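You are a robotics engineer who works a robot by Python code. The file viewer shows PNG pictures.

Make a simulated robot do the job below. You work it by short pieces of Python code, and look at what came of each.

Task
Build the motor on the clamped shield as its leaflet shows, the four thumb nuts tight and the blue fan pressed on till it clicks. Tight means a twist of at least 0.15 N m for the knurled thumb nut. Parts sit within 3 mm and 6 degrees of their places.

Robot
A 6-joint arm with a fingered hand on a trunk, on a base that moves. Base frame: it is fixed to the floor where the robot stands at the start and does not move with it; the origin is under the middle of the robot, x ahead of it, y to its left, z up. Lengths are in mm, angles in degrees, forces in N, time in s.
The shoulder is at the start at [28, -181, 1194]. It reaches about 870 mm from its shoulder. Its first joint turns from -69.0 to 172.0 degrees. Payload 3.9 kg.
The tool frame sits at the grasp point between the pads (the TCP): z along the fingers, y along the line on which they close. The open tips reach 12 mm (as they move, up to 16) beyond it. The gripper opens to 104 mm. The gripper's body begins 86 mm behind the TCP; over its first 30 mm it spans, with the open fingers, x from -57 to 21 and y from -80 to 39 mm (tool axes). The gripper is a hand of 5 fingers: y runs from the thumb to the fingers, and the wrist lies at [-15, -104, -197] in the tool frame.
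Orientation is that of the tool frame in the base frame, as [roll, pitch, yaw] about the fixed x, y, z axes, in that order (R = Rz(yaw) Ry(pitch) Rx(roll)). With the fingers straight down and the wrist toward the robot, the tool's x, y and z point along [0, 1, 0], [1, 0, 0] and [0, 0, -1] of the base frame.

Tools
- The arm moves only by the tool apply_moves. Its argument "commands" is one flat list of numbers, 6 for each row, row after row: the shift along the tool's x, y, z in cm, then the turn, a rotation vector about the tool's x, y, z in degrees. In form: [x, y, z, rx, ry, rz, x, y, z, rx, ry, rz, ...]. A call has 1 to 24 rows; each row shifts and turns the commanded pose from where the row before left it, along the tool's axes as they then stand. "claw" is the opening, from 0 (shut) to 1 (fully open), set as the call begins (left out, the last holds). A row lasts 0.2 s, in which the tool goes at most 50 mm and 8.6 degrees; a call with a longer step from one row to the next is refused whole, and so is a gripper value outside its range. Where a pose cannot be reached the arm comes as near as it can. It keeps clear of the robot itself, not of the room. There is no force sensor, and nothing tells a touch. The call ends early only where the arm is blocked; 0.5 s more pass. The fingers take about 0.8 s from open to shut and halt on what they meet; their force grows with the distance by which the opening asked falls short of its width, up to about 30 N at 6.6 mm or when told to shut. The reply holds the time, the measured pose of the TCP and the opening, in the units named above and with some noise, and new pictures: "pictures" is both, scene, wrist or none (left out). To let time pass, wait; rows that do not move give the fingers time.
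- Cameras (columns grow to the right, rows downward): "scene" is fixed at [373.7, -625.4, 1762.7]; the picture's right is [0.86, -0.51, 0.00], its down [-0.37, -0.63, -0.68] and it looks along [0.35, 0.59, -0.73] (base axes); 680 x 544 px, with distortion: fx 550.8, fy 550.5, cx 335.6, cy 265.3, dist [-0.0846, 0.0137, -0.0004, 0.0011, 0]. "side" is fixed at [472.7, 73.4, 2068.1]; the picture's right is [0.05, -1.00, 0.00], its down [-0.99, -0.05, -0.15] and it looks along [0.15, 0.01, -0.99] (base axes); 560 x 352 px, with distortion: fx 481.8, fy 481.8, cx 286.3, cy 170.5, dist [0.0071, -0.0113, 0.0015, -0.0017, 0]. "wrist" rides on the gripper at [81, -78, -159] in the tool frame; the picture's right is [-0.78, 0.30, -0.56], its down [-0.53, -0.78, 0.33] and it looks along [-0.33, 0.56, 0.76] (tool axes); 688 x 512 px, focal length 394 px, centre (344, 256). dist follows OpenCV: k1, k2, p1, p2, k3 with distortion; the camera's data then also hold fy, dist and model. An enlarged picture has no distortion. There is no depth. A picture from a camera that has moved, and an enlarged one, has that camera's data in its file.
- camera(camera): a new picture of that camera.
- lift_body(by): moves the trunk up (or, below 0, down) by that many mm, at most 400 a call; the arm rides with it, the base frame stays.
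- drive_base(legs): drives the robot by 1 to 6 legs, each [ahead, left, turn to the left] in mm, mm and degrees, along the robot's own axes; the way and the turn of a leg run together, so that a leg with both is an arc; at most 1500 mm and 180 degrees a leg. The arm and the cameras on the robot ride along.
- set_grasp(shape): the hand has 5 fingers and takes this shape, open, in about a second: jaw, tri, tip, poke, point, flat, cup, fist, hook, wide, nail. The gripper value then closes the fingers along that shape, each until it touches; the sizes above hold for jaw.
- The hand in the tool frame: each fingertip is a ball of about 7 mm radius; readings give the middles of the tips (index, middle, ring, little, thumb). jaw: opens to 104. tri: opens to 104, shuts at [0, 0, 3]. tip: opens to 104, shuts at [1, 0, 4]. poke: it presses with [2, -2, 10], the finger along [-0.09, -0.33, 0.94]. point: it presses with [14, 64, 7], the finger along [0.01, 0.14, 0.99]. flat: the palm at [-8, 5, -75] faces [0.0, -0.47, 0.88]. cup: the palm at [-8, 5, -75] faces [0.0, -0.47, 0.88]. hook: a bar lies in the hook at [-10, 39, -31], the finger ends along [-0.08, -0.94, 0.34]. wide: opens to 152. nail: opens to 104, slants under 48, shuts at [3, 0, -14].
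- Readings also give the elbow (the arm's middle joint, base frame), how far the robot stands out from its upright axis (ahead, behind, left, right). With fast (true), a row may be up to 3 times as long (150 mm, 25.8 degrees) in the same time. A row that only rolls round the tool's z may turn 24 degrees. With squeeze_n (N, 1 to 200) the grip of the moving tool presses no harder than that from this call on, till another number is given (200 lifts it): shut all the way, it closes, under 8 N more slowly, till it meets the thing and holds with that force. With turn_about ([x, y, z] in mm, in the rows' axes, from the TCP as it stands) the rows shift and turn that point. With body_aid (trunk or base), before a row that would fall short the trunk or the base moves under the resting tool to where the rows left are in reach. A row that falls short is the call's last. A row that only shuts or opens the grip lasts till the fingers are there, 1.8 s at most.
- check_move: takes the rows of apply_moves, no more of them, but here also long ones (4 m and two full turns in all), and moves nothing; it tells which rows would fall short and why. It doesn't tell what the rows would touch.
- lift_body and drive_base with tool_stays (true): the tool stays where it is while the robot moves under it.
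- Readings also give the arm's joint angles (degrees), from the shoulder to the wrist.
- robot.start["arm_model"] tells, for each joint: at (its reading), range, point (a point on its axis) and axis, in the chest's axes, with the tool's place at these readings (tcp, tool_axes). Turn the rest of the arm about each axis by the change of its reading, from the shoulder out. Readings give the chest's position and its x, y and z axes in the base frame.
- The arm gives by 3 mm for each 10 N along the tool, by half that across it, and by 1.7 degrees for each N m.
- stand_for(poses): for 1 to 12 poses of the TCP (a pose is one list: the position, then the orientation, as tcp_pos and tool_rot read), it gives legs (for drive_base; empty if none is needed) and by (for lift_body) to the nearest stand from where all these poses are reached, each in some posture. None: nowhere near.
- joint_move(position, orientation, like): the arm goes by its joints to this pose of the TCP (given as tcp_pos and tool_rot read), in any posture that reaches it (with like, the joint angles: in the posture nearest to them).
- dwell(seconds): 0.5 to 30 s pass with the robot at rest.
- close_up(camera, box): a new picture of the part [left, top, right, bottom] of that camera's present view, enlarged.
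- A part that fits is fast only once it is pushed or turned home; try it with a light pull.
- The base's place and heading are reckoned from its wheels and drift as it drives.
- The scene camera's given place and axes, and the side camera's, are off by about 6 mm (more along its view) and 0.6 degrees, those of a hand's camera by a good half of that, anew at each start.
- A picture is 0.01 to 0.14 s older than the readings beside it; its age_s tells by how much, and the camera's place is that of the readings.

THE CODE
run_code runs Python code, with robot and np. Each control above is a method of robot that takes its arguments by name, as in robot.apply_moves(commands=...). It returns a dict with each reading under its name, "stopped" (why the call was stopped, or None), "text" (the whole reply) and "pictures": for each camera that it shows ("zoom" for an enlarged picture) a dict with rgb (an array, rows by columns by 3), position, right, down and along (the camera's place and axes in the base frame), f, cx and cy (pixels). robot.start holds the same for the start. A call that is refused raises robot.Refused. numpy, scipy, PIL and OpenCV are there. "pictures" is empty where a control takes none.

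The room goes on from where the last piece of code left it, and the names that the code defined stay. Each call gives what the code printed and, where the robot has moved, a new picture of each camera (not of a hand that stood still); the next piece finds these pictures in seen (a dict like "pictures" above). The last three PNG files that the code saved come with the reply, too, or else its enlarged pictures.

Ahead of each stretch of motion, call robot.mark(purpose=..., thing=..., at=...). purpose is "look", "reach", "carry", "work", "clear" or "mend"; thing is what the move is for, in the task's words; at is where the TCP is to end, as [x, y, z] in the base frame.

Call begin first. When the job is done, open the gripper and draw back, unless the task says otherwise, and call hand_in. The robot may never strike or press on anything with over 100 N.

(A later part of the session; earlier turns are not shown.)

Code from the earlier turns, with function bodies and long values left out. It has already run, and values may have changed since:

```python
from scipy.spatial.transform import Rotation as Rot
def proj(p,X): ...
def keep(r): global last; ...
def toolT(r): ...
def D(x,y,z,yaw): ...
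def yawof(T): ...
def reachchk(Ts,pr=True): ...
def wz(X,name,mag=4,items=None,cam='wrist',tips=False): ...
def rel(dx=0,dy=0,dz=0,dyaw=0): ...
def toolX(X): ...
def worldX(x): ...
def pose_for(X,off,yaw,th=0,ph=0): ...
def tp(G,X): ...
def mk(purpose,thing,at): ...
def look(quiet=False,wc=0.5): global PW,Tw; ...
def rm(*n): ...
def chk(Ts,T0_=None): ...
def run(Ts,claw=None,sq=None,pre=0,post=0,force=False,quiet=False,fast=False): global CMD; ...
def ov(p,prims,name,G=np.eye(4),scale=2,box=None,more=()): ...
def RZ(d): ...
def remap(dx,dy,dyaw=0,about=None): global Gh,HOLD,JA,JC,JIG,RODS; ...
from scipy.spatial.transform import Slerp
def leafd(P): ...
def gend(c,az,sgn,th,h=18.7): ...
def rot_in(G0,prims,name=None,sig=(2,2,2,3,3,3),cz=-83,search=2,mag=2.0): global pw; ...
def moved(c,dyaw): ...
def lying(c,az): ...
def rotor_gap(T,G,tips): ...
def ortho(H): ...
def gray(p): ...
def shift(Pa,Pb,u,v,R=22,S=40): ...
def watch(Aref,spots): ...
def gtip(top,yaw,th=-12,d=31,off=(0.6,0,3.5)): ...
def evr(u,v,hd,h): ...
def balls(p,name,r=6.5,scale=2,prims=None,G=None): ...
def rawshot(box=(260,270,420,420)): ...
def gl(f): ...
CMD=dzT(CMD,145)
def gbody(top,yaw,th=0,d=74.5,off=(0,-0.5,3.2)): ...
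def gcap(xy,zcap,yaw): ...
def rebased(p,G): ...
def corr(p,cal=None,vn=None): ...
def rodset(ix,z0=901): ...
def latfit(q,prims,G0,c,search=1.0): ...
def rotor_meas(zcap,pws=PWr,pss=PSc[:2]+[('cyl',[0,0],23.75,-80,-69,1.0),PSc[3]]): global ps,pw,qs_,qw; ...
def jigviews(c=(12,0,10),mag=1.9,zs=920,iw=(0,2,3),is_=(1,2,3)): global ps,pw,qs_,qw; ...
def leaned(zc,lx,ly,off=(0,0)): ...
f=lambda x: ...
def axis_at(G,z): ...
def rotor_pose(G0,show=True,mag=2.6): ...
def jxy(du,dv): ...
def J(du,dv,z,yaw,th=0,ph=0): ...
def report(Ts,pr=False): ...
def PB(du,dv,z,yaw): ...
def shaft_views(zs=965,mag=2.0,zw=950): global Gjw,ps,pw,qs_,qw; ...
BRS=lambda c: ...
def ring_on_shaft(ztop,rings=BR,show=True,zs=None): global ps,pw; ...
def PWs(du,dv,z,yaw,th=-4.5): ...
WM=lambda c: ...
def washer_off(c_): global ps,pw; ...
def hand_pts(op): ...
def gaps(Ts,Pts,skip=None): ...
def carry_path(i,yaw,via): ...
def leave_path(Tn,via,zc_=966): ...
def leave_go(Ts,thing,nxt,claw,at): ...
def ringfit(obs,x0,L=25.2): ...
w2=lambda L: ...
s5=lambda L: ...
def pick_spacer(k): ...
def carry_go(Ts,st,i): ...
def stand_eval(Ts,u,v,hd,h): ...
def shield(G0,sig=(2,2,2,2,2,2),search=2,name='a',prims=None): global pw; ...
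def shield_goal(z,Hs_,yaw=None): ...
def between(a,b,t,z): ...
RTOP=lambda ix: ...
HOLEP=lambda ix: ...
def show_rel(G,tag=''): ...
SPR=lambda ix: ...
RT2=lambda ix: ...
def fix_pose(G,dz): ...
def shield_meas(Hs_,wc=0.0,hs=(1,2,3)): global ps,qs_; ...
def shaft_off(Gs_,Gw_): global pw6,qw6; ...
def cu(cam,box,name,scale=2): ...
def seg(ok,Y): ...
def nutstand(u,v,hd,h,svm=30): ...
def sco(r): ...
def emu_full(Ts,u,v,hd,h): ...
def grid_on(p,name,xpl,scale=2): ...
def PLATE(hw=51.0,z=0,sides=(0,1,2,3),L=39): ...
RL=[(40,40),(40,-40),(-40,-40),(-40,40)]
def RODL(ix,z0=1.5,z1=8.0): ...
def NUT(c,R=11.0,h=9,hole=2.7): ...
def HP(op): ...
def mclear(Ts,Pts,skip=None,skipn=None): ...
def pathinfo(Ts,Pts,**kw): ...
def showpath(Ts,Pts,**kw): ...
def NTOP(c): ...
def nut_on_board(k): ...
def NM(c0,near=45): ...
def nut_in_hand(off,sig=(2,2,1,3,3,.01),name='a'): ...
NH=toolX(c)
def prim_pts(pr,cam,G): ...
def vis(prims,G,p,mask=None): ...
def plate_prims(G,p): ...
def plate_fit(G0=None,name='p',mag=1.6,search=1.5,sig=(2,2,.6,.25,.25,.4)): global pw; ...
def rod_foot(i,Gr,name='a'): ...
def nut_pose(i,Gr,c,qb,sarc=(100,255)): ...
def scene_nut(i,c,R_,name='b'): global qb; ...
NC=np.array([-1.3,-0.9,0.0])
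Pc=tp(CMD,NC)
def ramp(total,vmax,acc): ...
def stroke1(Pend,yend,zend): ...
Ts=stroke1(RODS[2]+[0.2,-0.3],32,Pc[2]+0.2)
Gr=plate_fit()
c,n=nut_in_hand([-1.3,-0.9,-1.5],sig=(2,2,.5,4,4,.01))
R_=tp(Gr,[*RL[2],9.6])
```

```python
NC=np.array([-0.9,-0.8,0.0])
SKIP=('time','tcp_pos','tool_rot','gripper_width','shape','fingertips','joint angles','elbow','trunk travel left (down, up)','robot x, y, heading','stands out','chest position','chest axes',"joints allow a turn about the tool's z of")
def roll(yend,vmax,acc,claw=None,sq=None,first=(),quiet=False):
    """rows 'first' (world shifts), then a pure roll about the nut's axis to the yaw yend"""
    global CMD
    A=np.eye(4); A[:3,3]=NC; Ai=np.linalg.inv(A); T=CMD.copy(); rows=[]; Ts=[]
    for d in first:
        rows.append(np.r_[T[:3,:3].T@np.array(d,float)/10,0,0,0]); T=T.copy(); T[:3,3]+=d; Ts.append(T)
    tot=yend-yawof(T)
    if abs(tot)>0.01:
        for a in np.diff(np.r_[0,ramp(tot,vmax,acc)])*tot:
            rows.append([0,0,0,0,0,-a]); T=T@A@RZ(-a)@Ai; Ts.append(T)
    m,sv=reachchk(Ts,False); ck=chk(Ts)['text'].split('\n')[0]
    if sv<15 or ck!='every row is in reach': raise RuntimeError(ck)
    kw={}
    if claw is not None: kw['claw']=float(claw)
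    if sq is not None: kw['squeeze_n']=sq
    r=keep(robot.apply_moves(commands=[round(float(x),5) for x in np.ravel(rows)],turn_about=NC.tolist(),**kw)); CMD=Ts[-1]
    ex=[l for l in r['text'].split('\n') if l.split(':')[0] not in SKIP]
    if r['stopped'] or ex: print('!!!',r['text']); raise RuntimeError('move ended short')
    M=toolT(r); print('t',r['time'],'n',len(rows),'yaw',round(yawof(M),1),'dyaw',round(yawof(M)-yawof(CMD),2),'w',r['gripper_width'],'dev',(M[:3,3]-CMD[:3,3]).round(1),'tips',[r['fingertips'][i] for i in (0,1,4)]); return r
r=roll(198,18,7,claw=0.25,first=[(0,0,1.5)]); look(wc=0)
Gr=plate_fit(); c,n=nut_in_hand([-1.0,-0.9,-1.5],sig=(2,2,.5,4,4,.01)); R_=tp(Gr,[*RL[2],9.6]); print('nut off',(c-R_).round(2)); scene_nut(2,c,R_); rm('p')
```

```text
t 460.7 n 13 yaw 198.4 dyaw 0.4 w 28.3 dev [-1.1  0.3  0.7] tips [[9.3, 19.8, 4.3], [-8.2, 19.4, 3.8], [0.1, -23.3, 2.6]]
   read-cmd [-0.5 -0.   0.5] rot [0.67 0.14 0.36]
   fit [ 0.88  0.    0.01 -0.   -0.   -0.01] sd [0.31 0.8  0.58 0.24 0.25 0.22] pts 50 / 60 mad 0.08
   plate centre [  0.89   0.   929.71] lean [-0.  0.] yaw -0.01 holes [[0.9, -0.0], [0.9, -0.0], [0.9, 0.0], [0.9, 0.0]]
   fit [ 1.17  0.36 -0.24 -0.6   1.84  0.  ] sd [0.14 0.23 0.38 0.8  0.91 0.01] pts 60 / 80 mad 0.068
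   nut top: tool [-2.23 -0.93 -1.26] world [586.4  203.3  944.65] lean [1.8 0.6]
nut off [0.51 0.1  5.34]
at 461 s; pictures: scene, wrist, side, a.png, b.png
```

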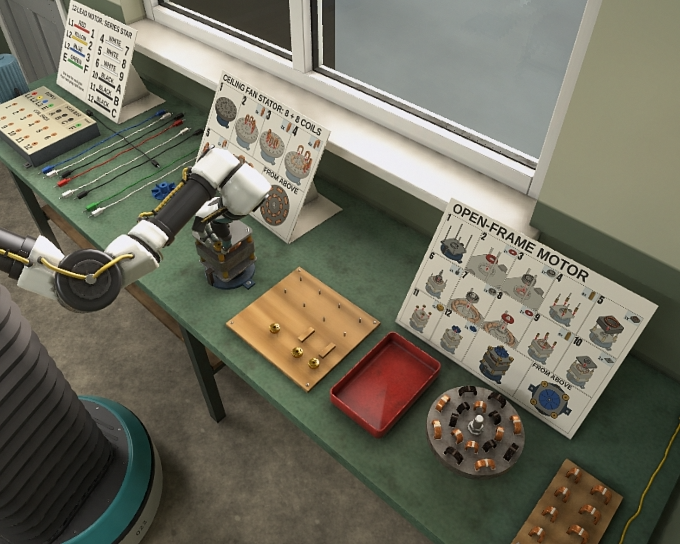

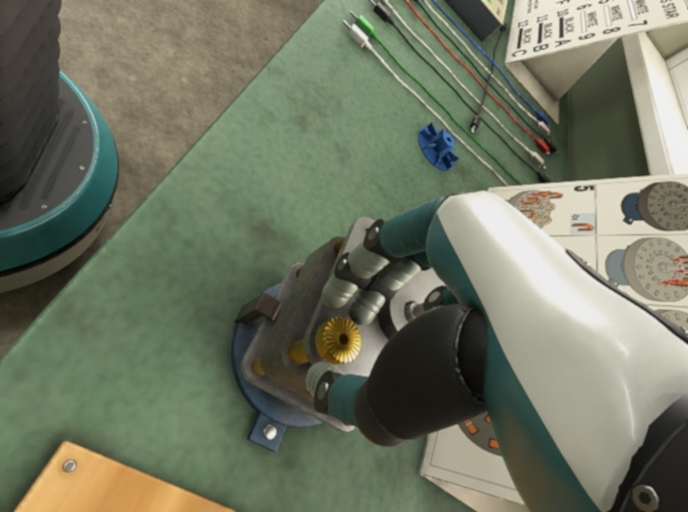

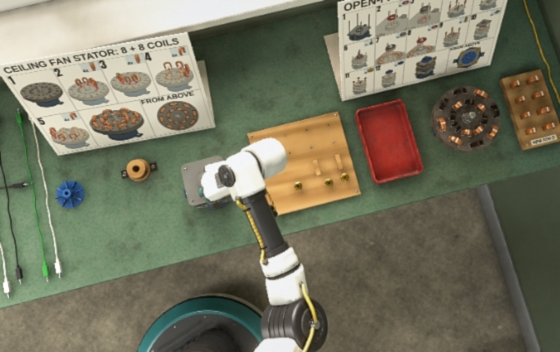

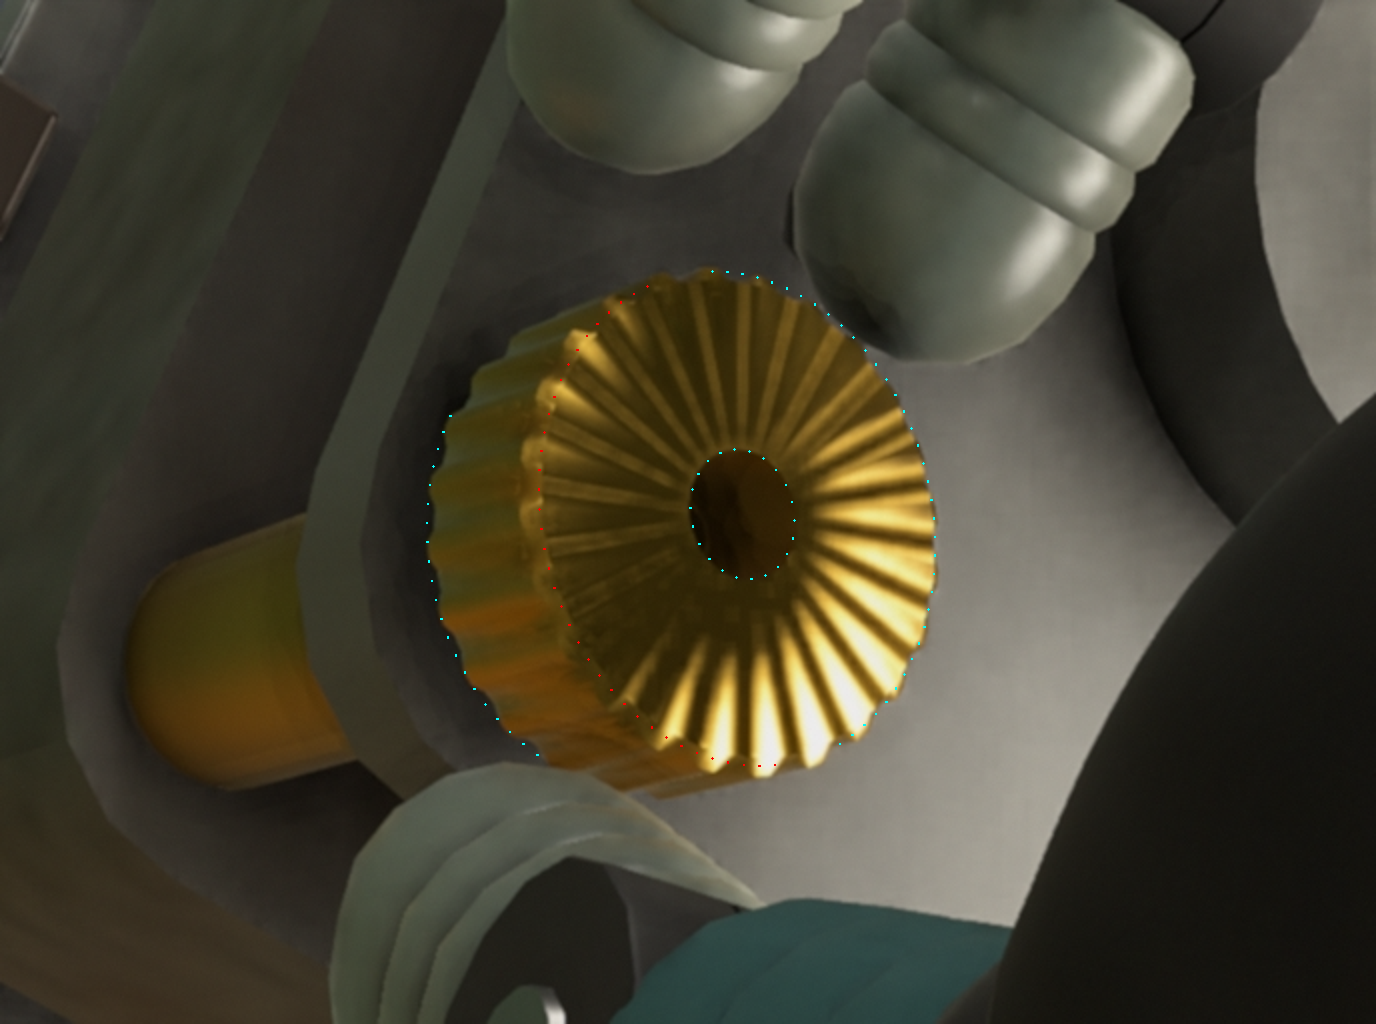

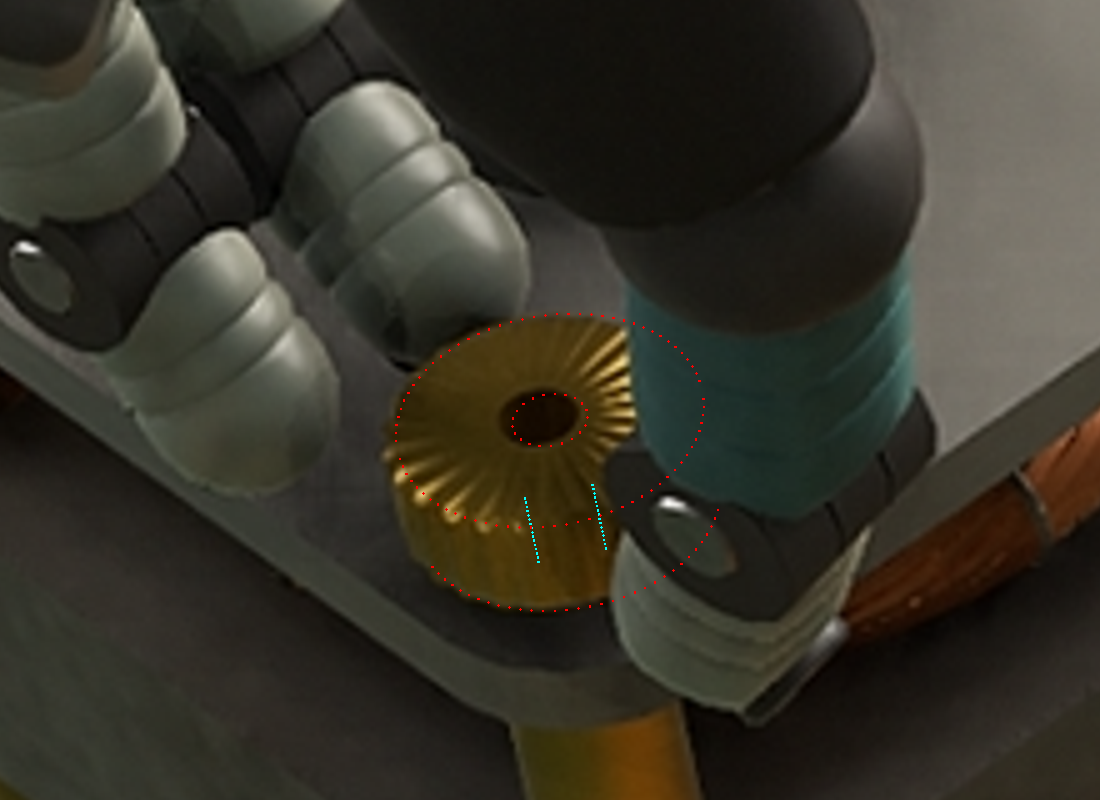

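```python
from scipy import ndimage as ndi
def samp(p,P):
    uv=proj(corr(p),P.reshape(-1,3)); g=p['rgb'].astype(float).mean(2); return ndi.map_coordinates(g,[uv[:,1],uv[:,0]],order=1,mode='nearest').reshape(P.shape[:-1])
def nut_height(i,z0=944,name=None):
    pb=wz([*RODS[i],945],'x',6,cam='scene'); rm('x'); q=rebased(pb,np.eye(4)); cq=corr(q); uv=proj(cq,[*RODS[i],z0]); g=pb['rgb'].astype(float).mean(2)
    Y,X=np.mgrid[:g.shape[0],:g.shape[1]]
    for it in range(4):
        w=((X-uv[0])/10.5)**2+((Y-uv[1])/8)**2<1; lo,hi=np.percentile(g[w],[10,70]); ww=np.clip((0.5*(lo+hi)-g)/(0.25*(hi-lo))+0.5,0,1)*w; uv=np.array([(ww*X).sum(),(ww*Y).sum()])/ww.sum()
    zs=np.arange(938,952,0.01); E=proj(cq,np.c_[np.tile(RODS[i],(len(zs),1)),zs]); j=np.argmin(np.linalg.norm(E-uv,axis=1)); side=(uv-E[j])[0]/2.7
    if name: ov(q,NUT(np.r_[RODS[i],zs[j]],h=8.5),name,scale=5,box=(uv[0]-110,uv[1]-90,uv[0]+110,uv[1]+70))
    return round(zs[j],2),round(side,2)
def knurl(c):
    p=wz(c,'x',5.5); rm('x'); th=np.radians(np.arange(0,360,0.5)); o=corr(p)['position']-c; az=np.arctan2(o[1],o[0]); out=[]
    for rr,dz,a0,hw in ((np.arange(10.5,11.3,.2),-9,0,45),(np.arange(10.4,11.3,.2),0,0,60),(np.arange(7,9.6,.3),0,0,180)):
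        P=c+np.stack([rr[:,None]*np.cos(th),rr[:,None]*np.sin(th),np.full((len(rr),len(th)),dz)],-1); g=samp(p,P).mean(0); g=g-ndi.uniform_filter1d(g,30,mode='wrap')
        w=np.abs((np.degrees(th-az)-a0+180)%360-180)<=hw; z=(g*w*np.exp(24j*th)).sum(); out.append(round(np.degrees(np.angle(z))/24%15,1))
    return out
HIST=[]
def gauge(i,show=False):
    look(True,wc=0); c,n=nut_in_hand([-1.3,-0.9,CMD[2,3]+0.5-ZN],sig=(2,2,.3,2,2,.01)); 
    if not show: rm('a')
    h=nut_height(i,ZN,'b' if show else None); k=knurl(c); HIST.append((i,round(yawof(CMD)),h,k)); print('   GAUGE',HIST[-1]); return c
ZN=944.9; c=gauge(2)
r=roll(30,13,5,claw=0,sq=200,first=[(0,0,0)]); look(True,wc=0); c,n=nut_in_hand([-1.3,-0.9,-1.3],sig=(2,2,.5,4,4,.01),name='e')
r=roll(198,19,8,claw=0.25,first=[(0,0,0)]); c=gauge(2,True)
```

```text
fit [ 0.81  0.19 -0.12 -0.39  1.57 -0.  ] sd [0.11 0.17 0.26 0.75 0.8  0.01] pts 59 / 80 mad 0.055
   nut top: tool [-2.12 -0.98 -1.39] world [586.31 203.22 944.78] lean [1.6 0.4]
   GAUGE (2, 198, (np.float64(945.62), np.float64(-0.48)), [np.float64(1.6), np.float64(1.9), np.float64(1.6)])
t 465.0 n 17 yaw 30.3 dyaw 0.3 w 11.4 dev [ 2.9  3.5 -0.1] tips [[7.8, 8.6, 2.8], [-7.9, 13.8, 3.6], [2.0, -14.0, 1.8]]
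   fit [-2.49 -1.05 -0.01  1.83 -0.99  0.  ] sd [0.11 0.29 0.43 0.92 1.12 0.01] pts 47 / 80 mad 0.067
   nut top: tool [-3.98 -1.25 -1.34] world [586.09 205.02 943.98] lean [-1.  -1.8]
t 468.7 n 12 yaw 198.1 dyaw 0.1 w 25.3 dev [ 0.7  0.2 -0.1] tips [[9.8, 20.3, 3.7], [-9.5, 20.7, 3.1], [-0.1, -21.1, 3.2]]
   fit [ 0.55 -0.06 -0.14 -0.18  2.    0.  ] sd [0.11 0.17 0.27 0.72 0.83 0.01] pts 64 / 80 mad 0.065
   nut top: tool [-1.81 -1.13 -1.37] world [586.59 203.4  944.82] lean [2.  0.2]
   GAUGE (2, 198, (np.float64(945.24), np.float64(-0.41)), [np.float64(8.4), np.float64(8.6), np.float64(8.5)])
at 469 s; pictures: scene, wrist, side, e.png, a.png, b.png
```

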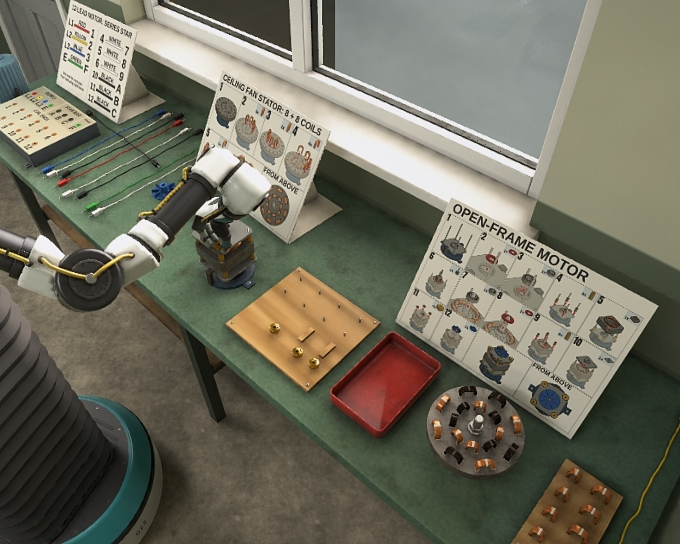

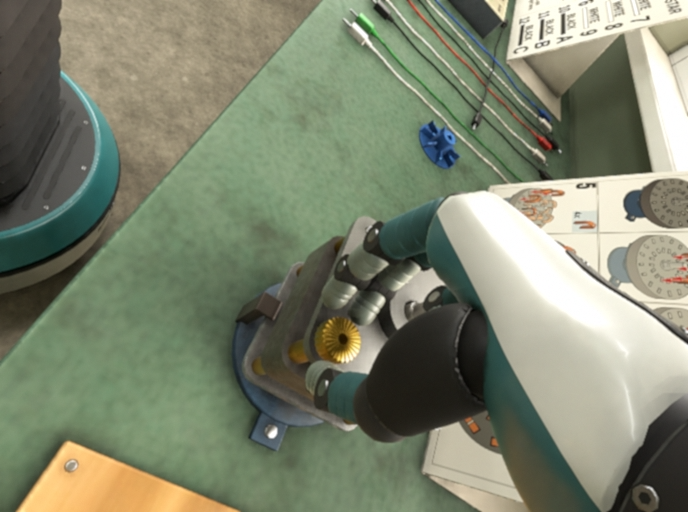

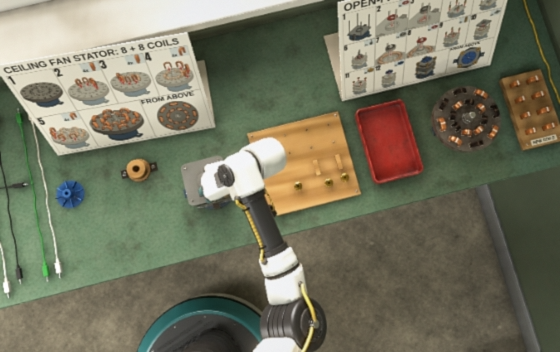

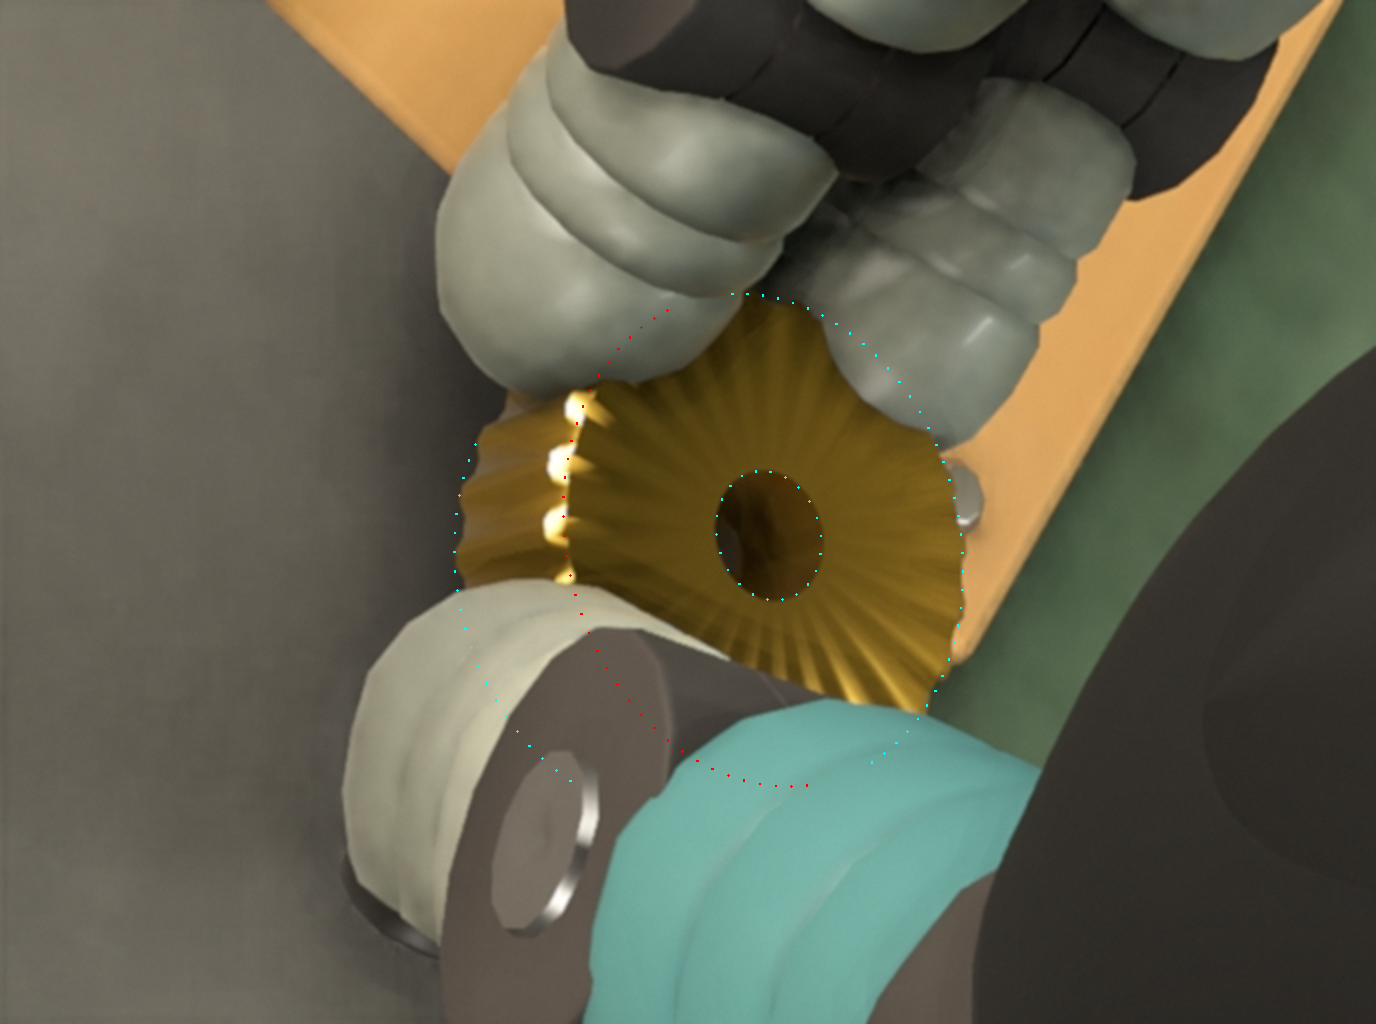

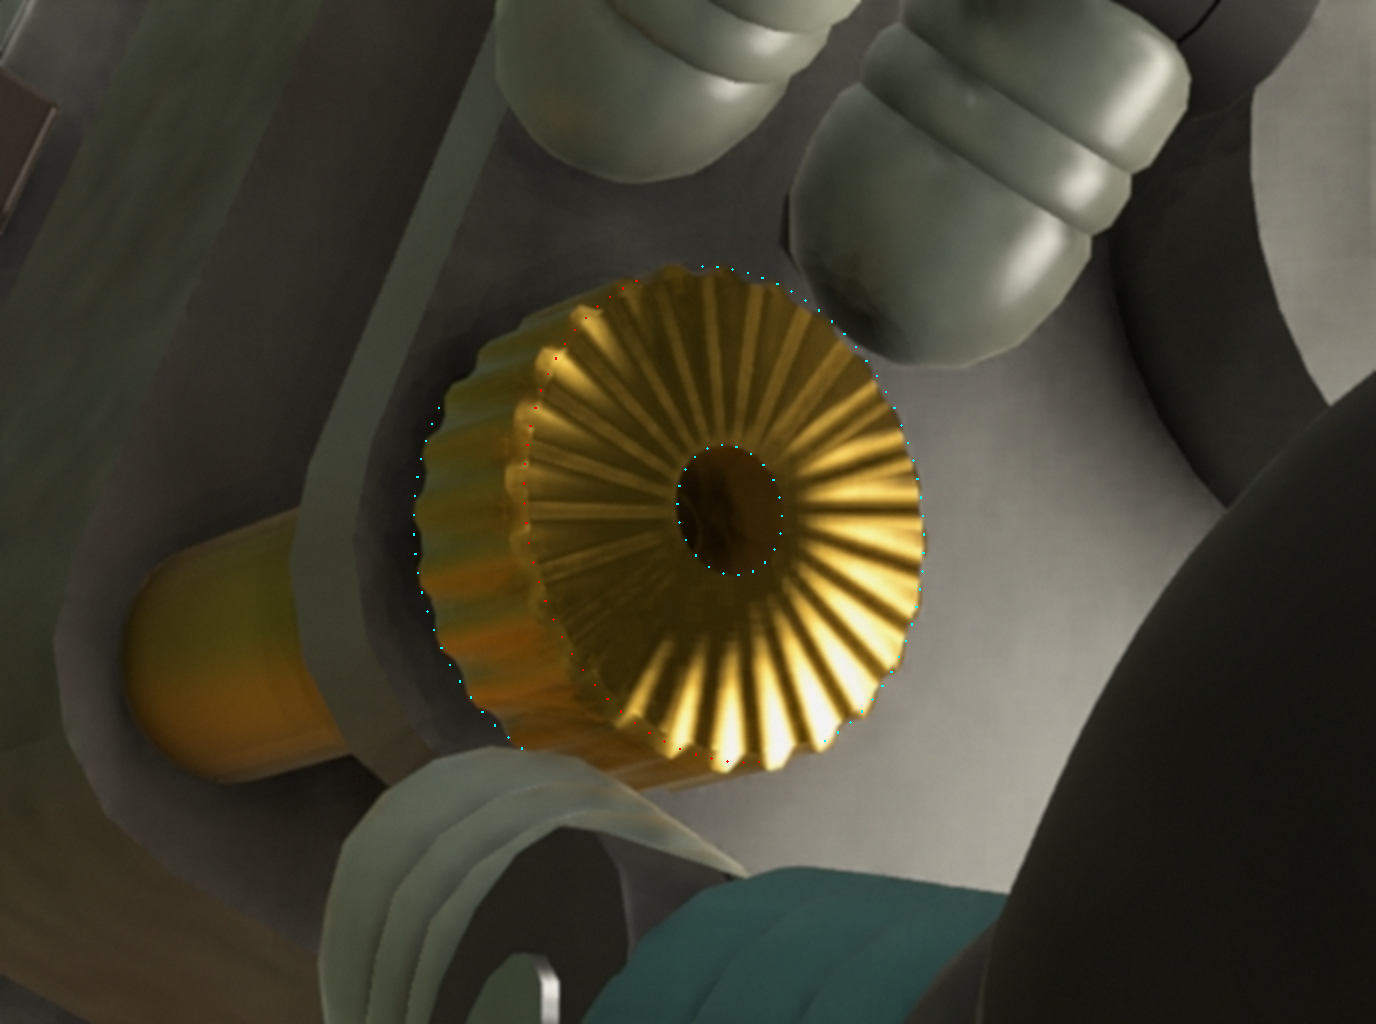

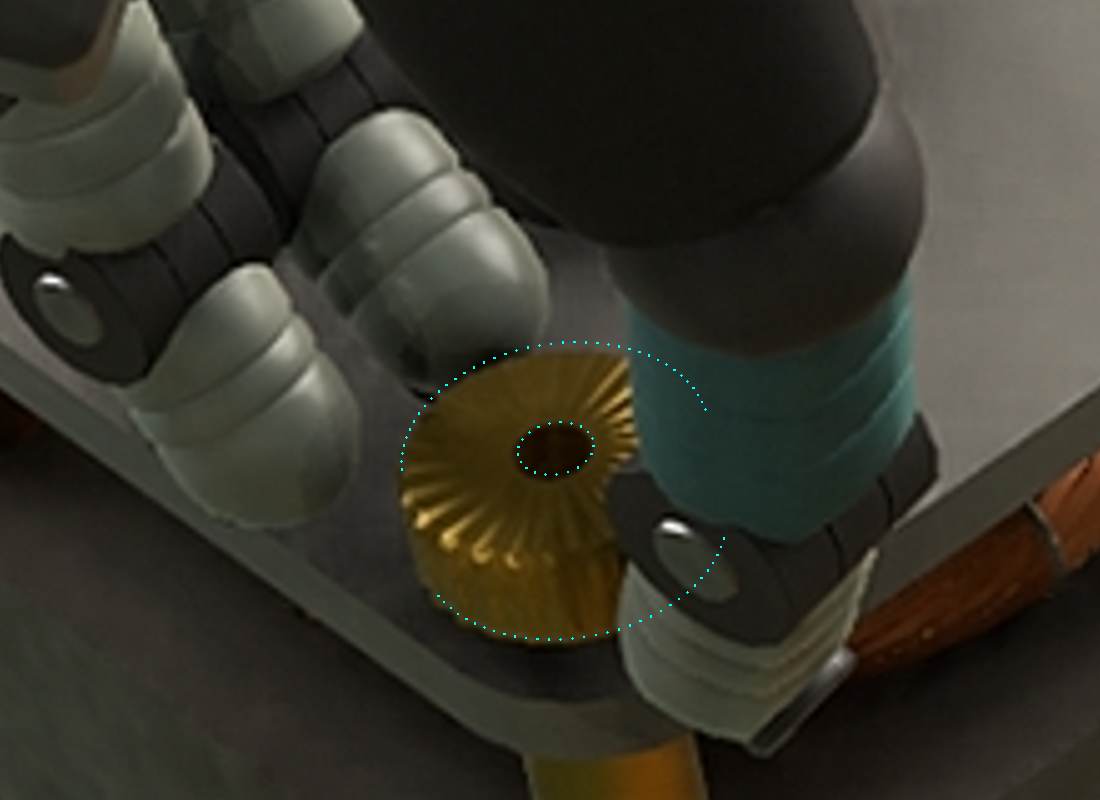

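```python
def recentre(c,want):
    """world shift that brings the nut's axis (measured at c) to the tool point want"""
    d=c-worldX([want[0],want[1],toolX(c)[2]]); d[2]=0; return d
ZN=945.2; c=gauge(2)
NC=np.array([-0.3,-0.7,0.0]); d=recentre(c,NC); print(d)
def cycle(i,y0,y1,sq,d=(0,0,0),dz=-0.4,show=False,pic=False):
    global ZN
    r=roll(y1,16,7,claw=0,sq=sq,first=[d])
    if pic: look(True,wc=0); nut_in_hand([NC[0],NC[1],CMD[2,3]+0.5-ZN],sig=(2,2,.3,4,4,.01),name='e')
    r=roll(y0,22,9,claw=0.25,first=[(0,0,dz)]); c=gauge(i,show); ZN=HIST[-1][2][0]; return c
c=cycle(2,208,27,10,d*0.8+[0,0,0.3],pic=True,show=True)
```

```text
fit [ 0.43 -0.22 -0.17 -0.32  2.11 -0.  ] sd [0.11 0.17 0.27 0.71 0.81 0.01] pts 61 / 80 mad 0.054
   nut top: tool [-1.64 -1.25 -1.65] world [586.47 203.24 945.09] lean [2.1 0.3]
   GAUGE (2, 198, (np.float64(945.23), np.float64(-0.42)), [np.float64(8.4), np.float64(8.8), np.float64(8.4)])
[ 1.44 -0.1   0.  ]
t 471.9 n 14 yaw 26.7 dyaw -0.3 w 14.4 dev [-0.3  2.   1. ] tips [[9.1, 12.6, 3.4], [-8.9, 13.7, 3.2], [1.0, -16.1, 3.1]]
   fit [-0.07  0.52 -0.13  2.2  -0.49 -0.  ] sd [0.09 0.18 0.27 0.91 0.99 0.01] pts 51 / 80 mad 0.072
   nut top: tool [-0.13 -1.19 -1.37] world [586.09 205.13 945.77] lean [-0.5 -2.2]
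t 475.5 n 12 yaw 208.2 dyaw 0.2 w 25.7 dev [-0.9  1.9  0.1] tips [[9.1, 19.3, 3.9], [-9.3, 19.8, 4.2], [0.1, -21.9, 2.6]]
   fit [ 0.04 -1.14 -0.22 -1.58  1.29 -0.  ] sd [0.09 0.18 0.27 0.75 0.93 0.01] pts 58 / 80 mad 0.08
   nut top: tool [-0.8  -1.93 -1.7 ] world [585.98 204.2  944.69] lean [1.3 1.6]
   GAUGE (2, 208, (np.float64(944.91), np.float64(-0.43)), [np.float64(10.4), np.float64(11.1), np.float64(10.8)])
at 476 s; pictures: scene, wrist, side, e.png, a.png, b.png
```

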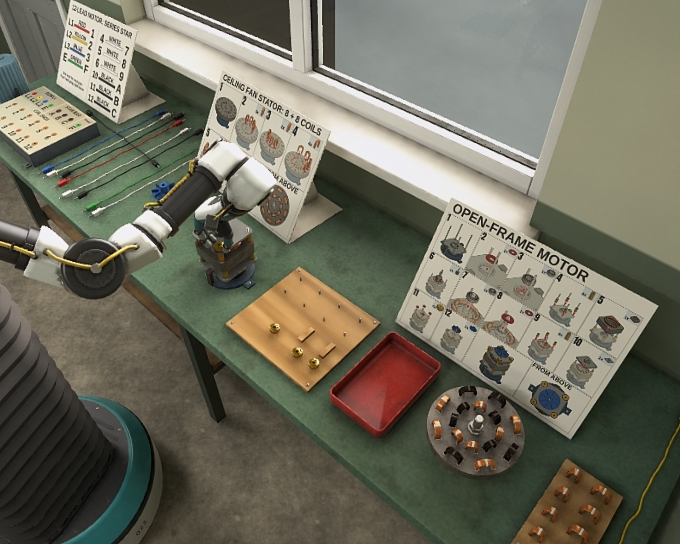

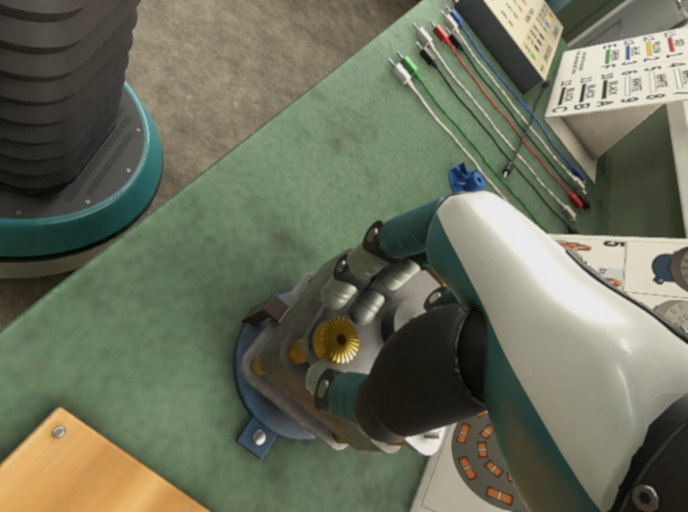

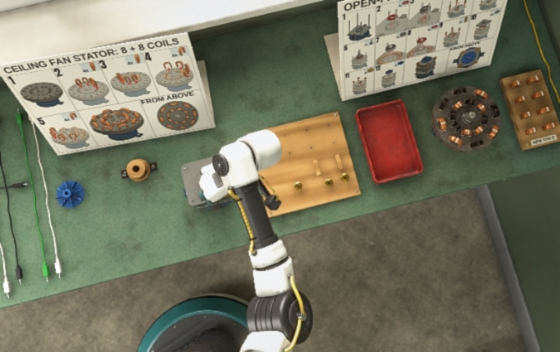

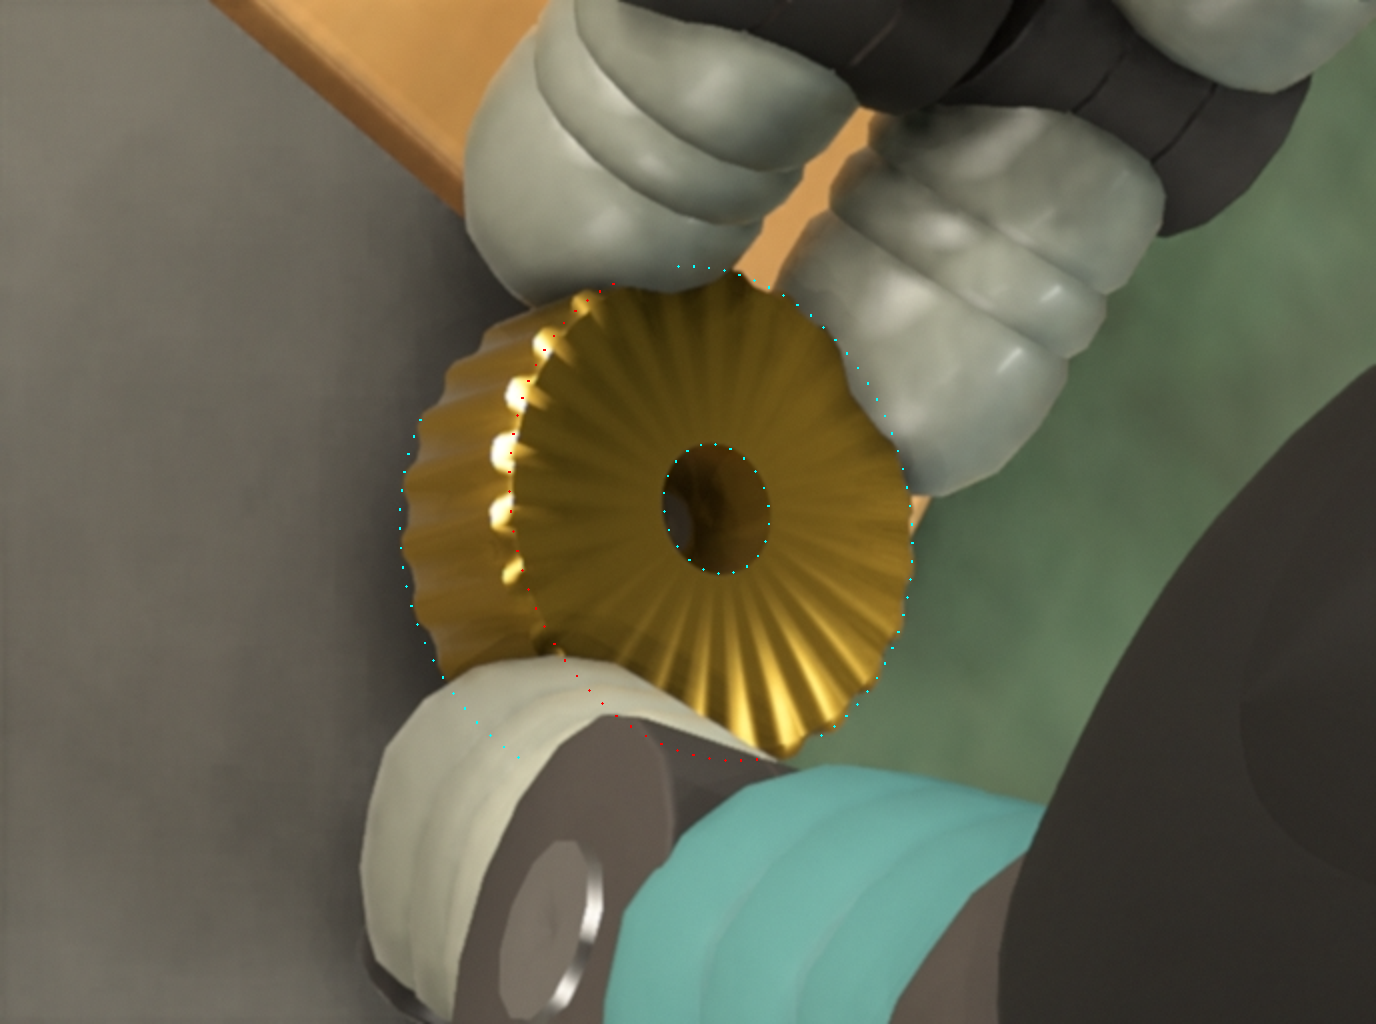

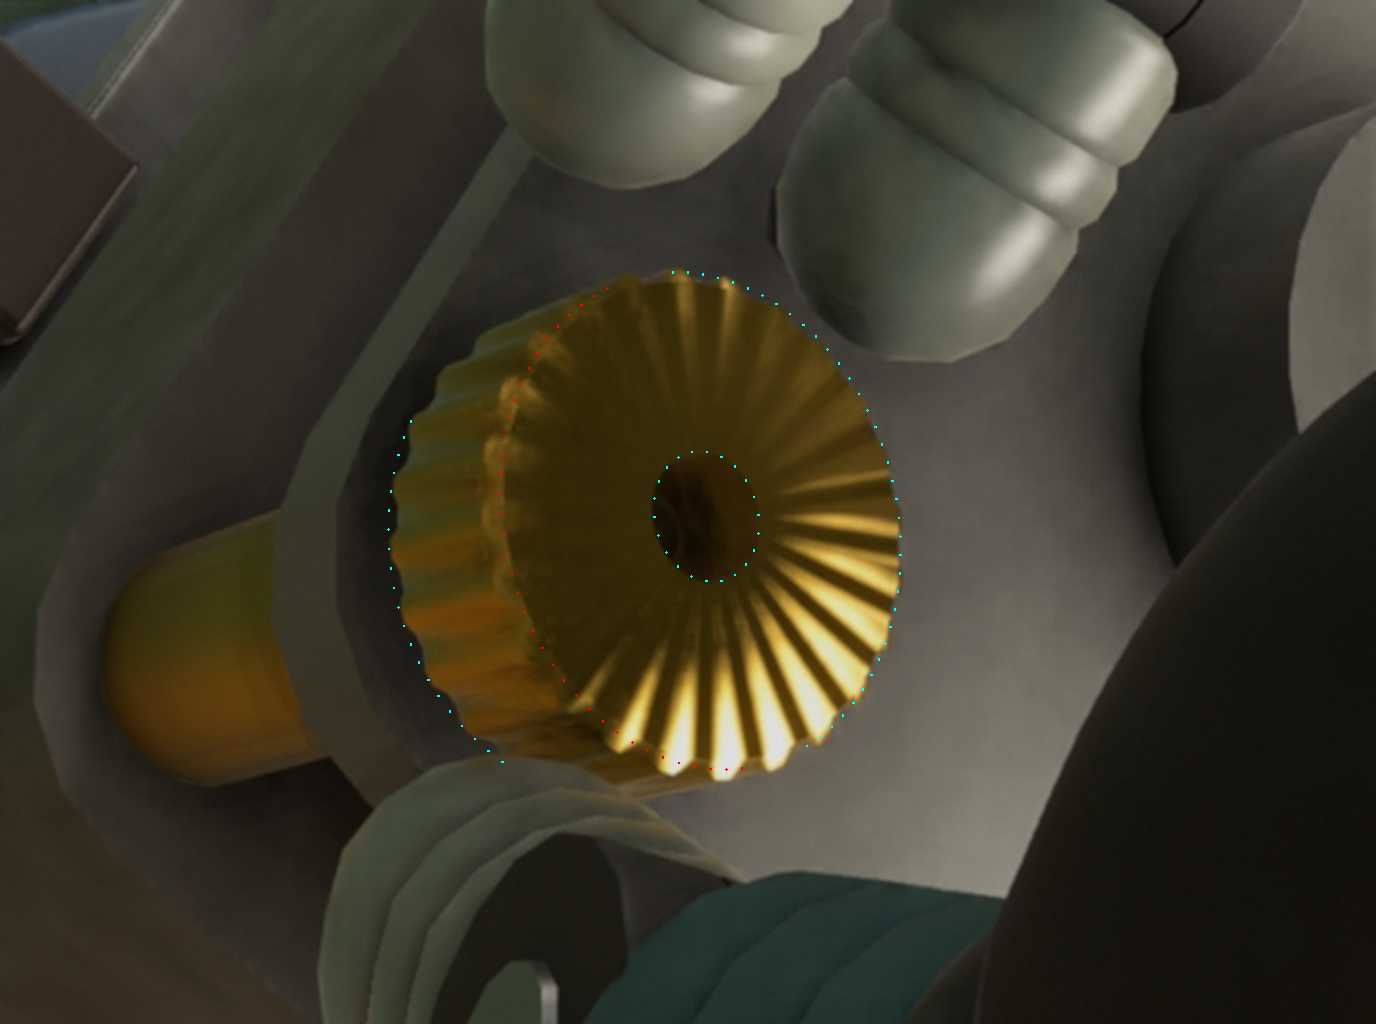

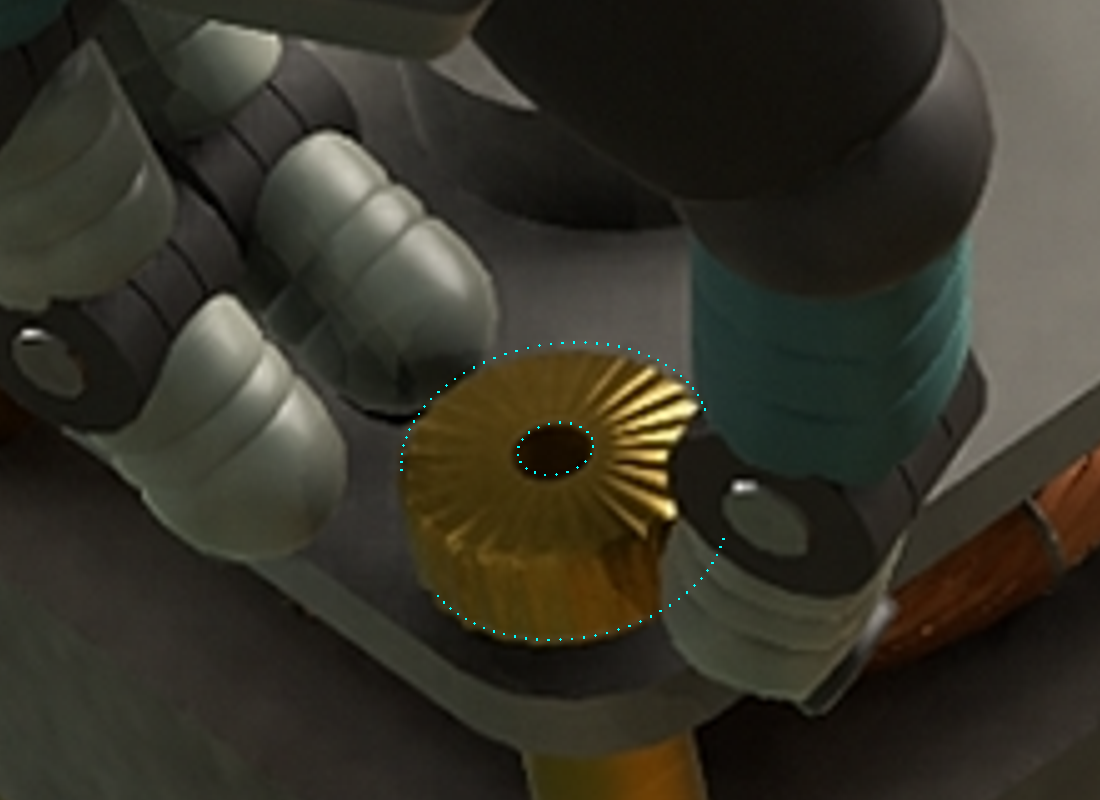

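```python
import io,contextlib
def quietly(f,*a,**k):
    b=io.StringIO()
    try:
        with contextlib.redirect_stdout(b): out=f(*a,**k)
    finally:
        print('\n'.join(l for l in b.getvalue().split('\n') if l.strip() and not l.startswith('   fit')))
    return out
for k in range(4):
    z0=ZN; c=quietly(cycle,2,208,27,10,dz=-0.3 if CMD[2,3]>942.2 else 0,show=True)
    if z0-ZN<0.25: break
print(CMD[2,3])
```

```text
t 479.5 n 15 yaw 26.6 dyaw -0.4 w 13.8 dev [-0.7  1.6  0.4] tips [[9.2, 11.7, 3.7], [-9.4, 13.2, 4.3], [0.1, -16.6, 2.5]]
t 483.2 n 12 yaw 208.1 dyaw 0.1 w 24.4 dev [-0.4  1.5  0.2] tips [[7.8, 20.9, 4.5], [-7.7, 20.2, 4.2], [0.2, -21.1, 3.4]]
   nut top: tool [-0.53 -1.15 -1.72] world [586.09 204.3  944.43] lean [1.1 1.2]
   GAUGE (2, 208, (np.float64(944.49), np.float64(-0.44)), [np.float64(12.4), np.float64(13.1), np.float64(12.6)])
t 486.8 n 15 yaw 27.1 dyaw 0.1 w 12.0 dev [-0.4  2.9  1. ] tips [[9.5, 12.0, 4.5], [-9.2, 12.8, 3.9], [-0.3, -15.8, 3.8]]
t 490.5 n 12 yaw 207.9 dyaw -0.1 w 28.2 dev [-0.4  0.6  0.8] tips [[8.4, 20.5, 3.7], [-8.8, 20.1, 4.3], [0.2, -20.1, 2.9]]
   nut top: tool [-1.03 -1.17 -1.57] world [586.37 203.19 943.94] lean [1.2 1.4]
   GAUGE (2, 208, (np.float64(944.08), np.float64(-0.42)), [np.float64(2.2), np.float64(2.9), np.float64(2.5)])
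t 494.4 n 15 yaw 26.5 dyaw -0.5 w 16.2 dev [-0.1  2.2  0.4] tips [[8.5, 12.1, 2.9], [-8.8, 13.1, 3.8], [-0.1, -17.2, 2.1]]
t 498.1 n 12 yaw 208.1 dyaw 0.1 w 27.7 dev [-0.4  0.5 -0.5] tips [[9.3, 19.2, 2.6], [-9.0, 19.7, 4.1], [0.0, -20.3, 1.6]]
   nut top: tool [-0.89 -1.63 -1.19] world [586.68 202.98 943.19] lean [1.1 1.5]
   GAUGE (2, 208, (np.float64(943.76), np.float64(-0.45)), [np.float64(11.5), np.float64(12.3), np.float64(12.0)])
t 501.9 n 15 yaw 26.9 dyaw -0.1 w 15.3 dev [0.3 1.9 1. ] tips [[9.3, 11.4, 3.8], [-8.8, 12.5, 3.3], [-0.5, -17.1, 2.0]]
t 505.5 n 12 yaw 207.9 dyaw -0.1 w 26.5 dev [-1.2  1.2  2.1] tips [[9.1, 20.0, 4.3], [-9.2, 19.2, 4.0], [-0.1, -20.1, 2.5]]
   nut top: tool [-0.36 -2.43 -0.86] world [585.73 202.78 945.11] lean [1.1 2.1]
   GAUGE (2, 208, (np.float64(943.56), np.float64(-0.39)), [np.float64(14.9), np.float64(0.8), np.float64(0.3)])
942.1883707618549
at 506 s; pictures: scene, wrist, side, a.png, b.png
```

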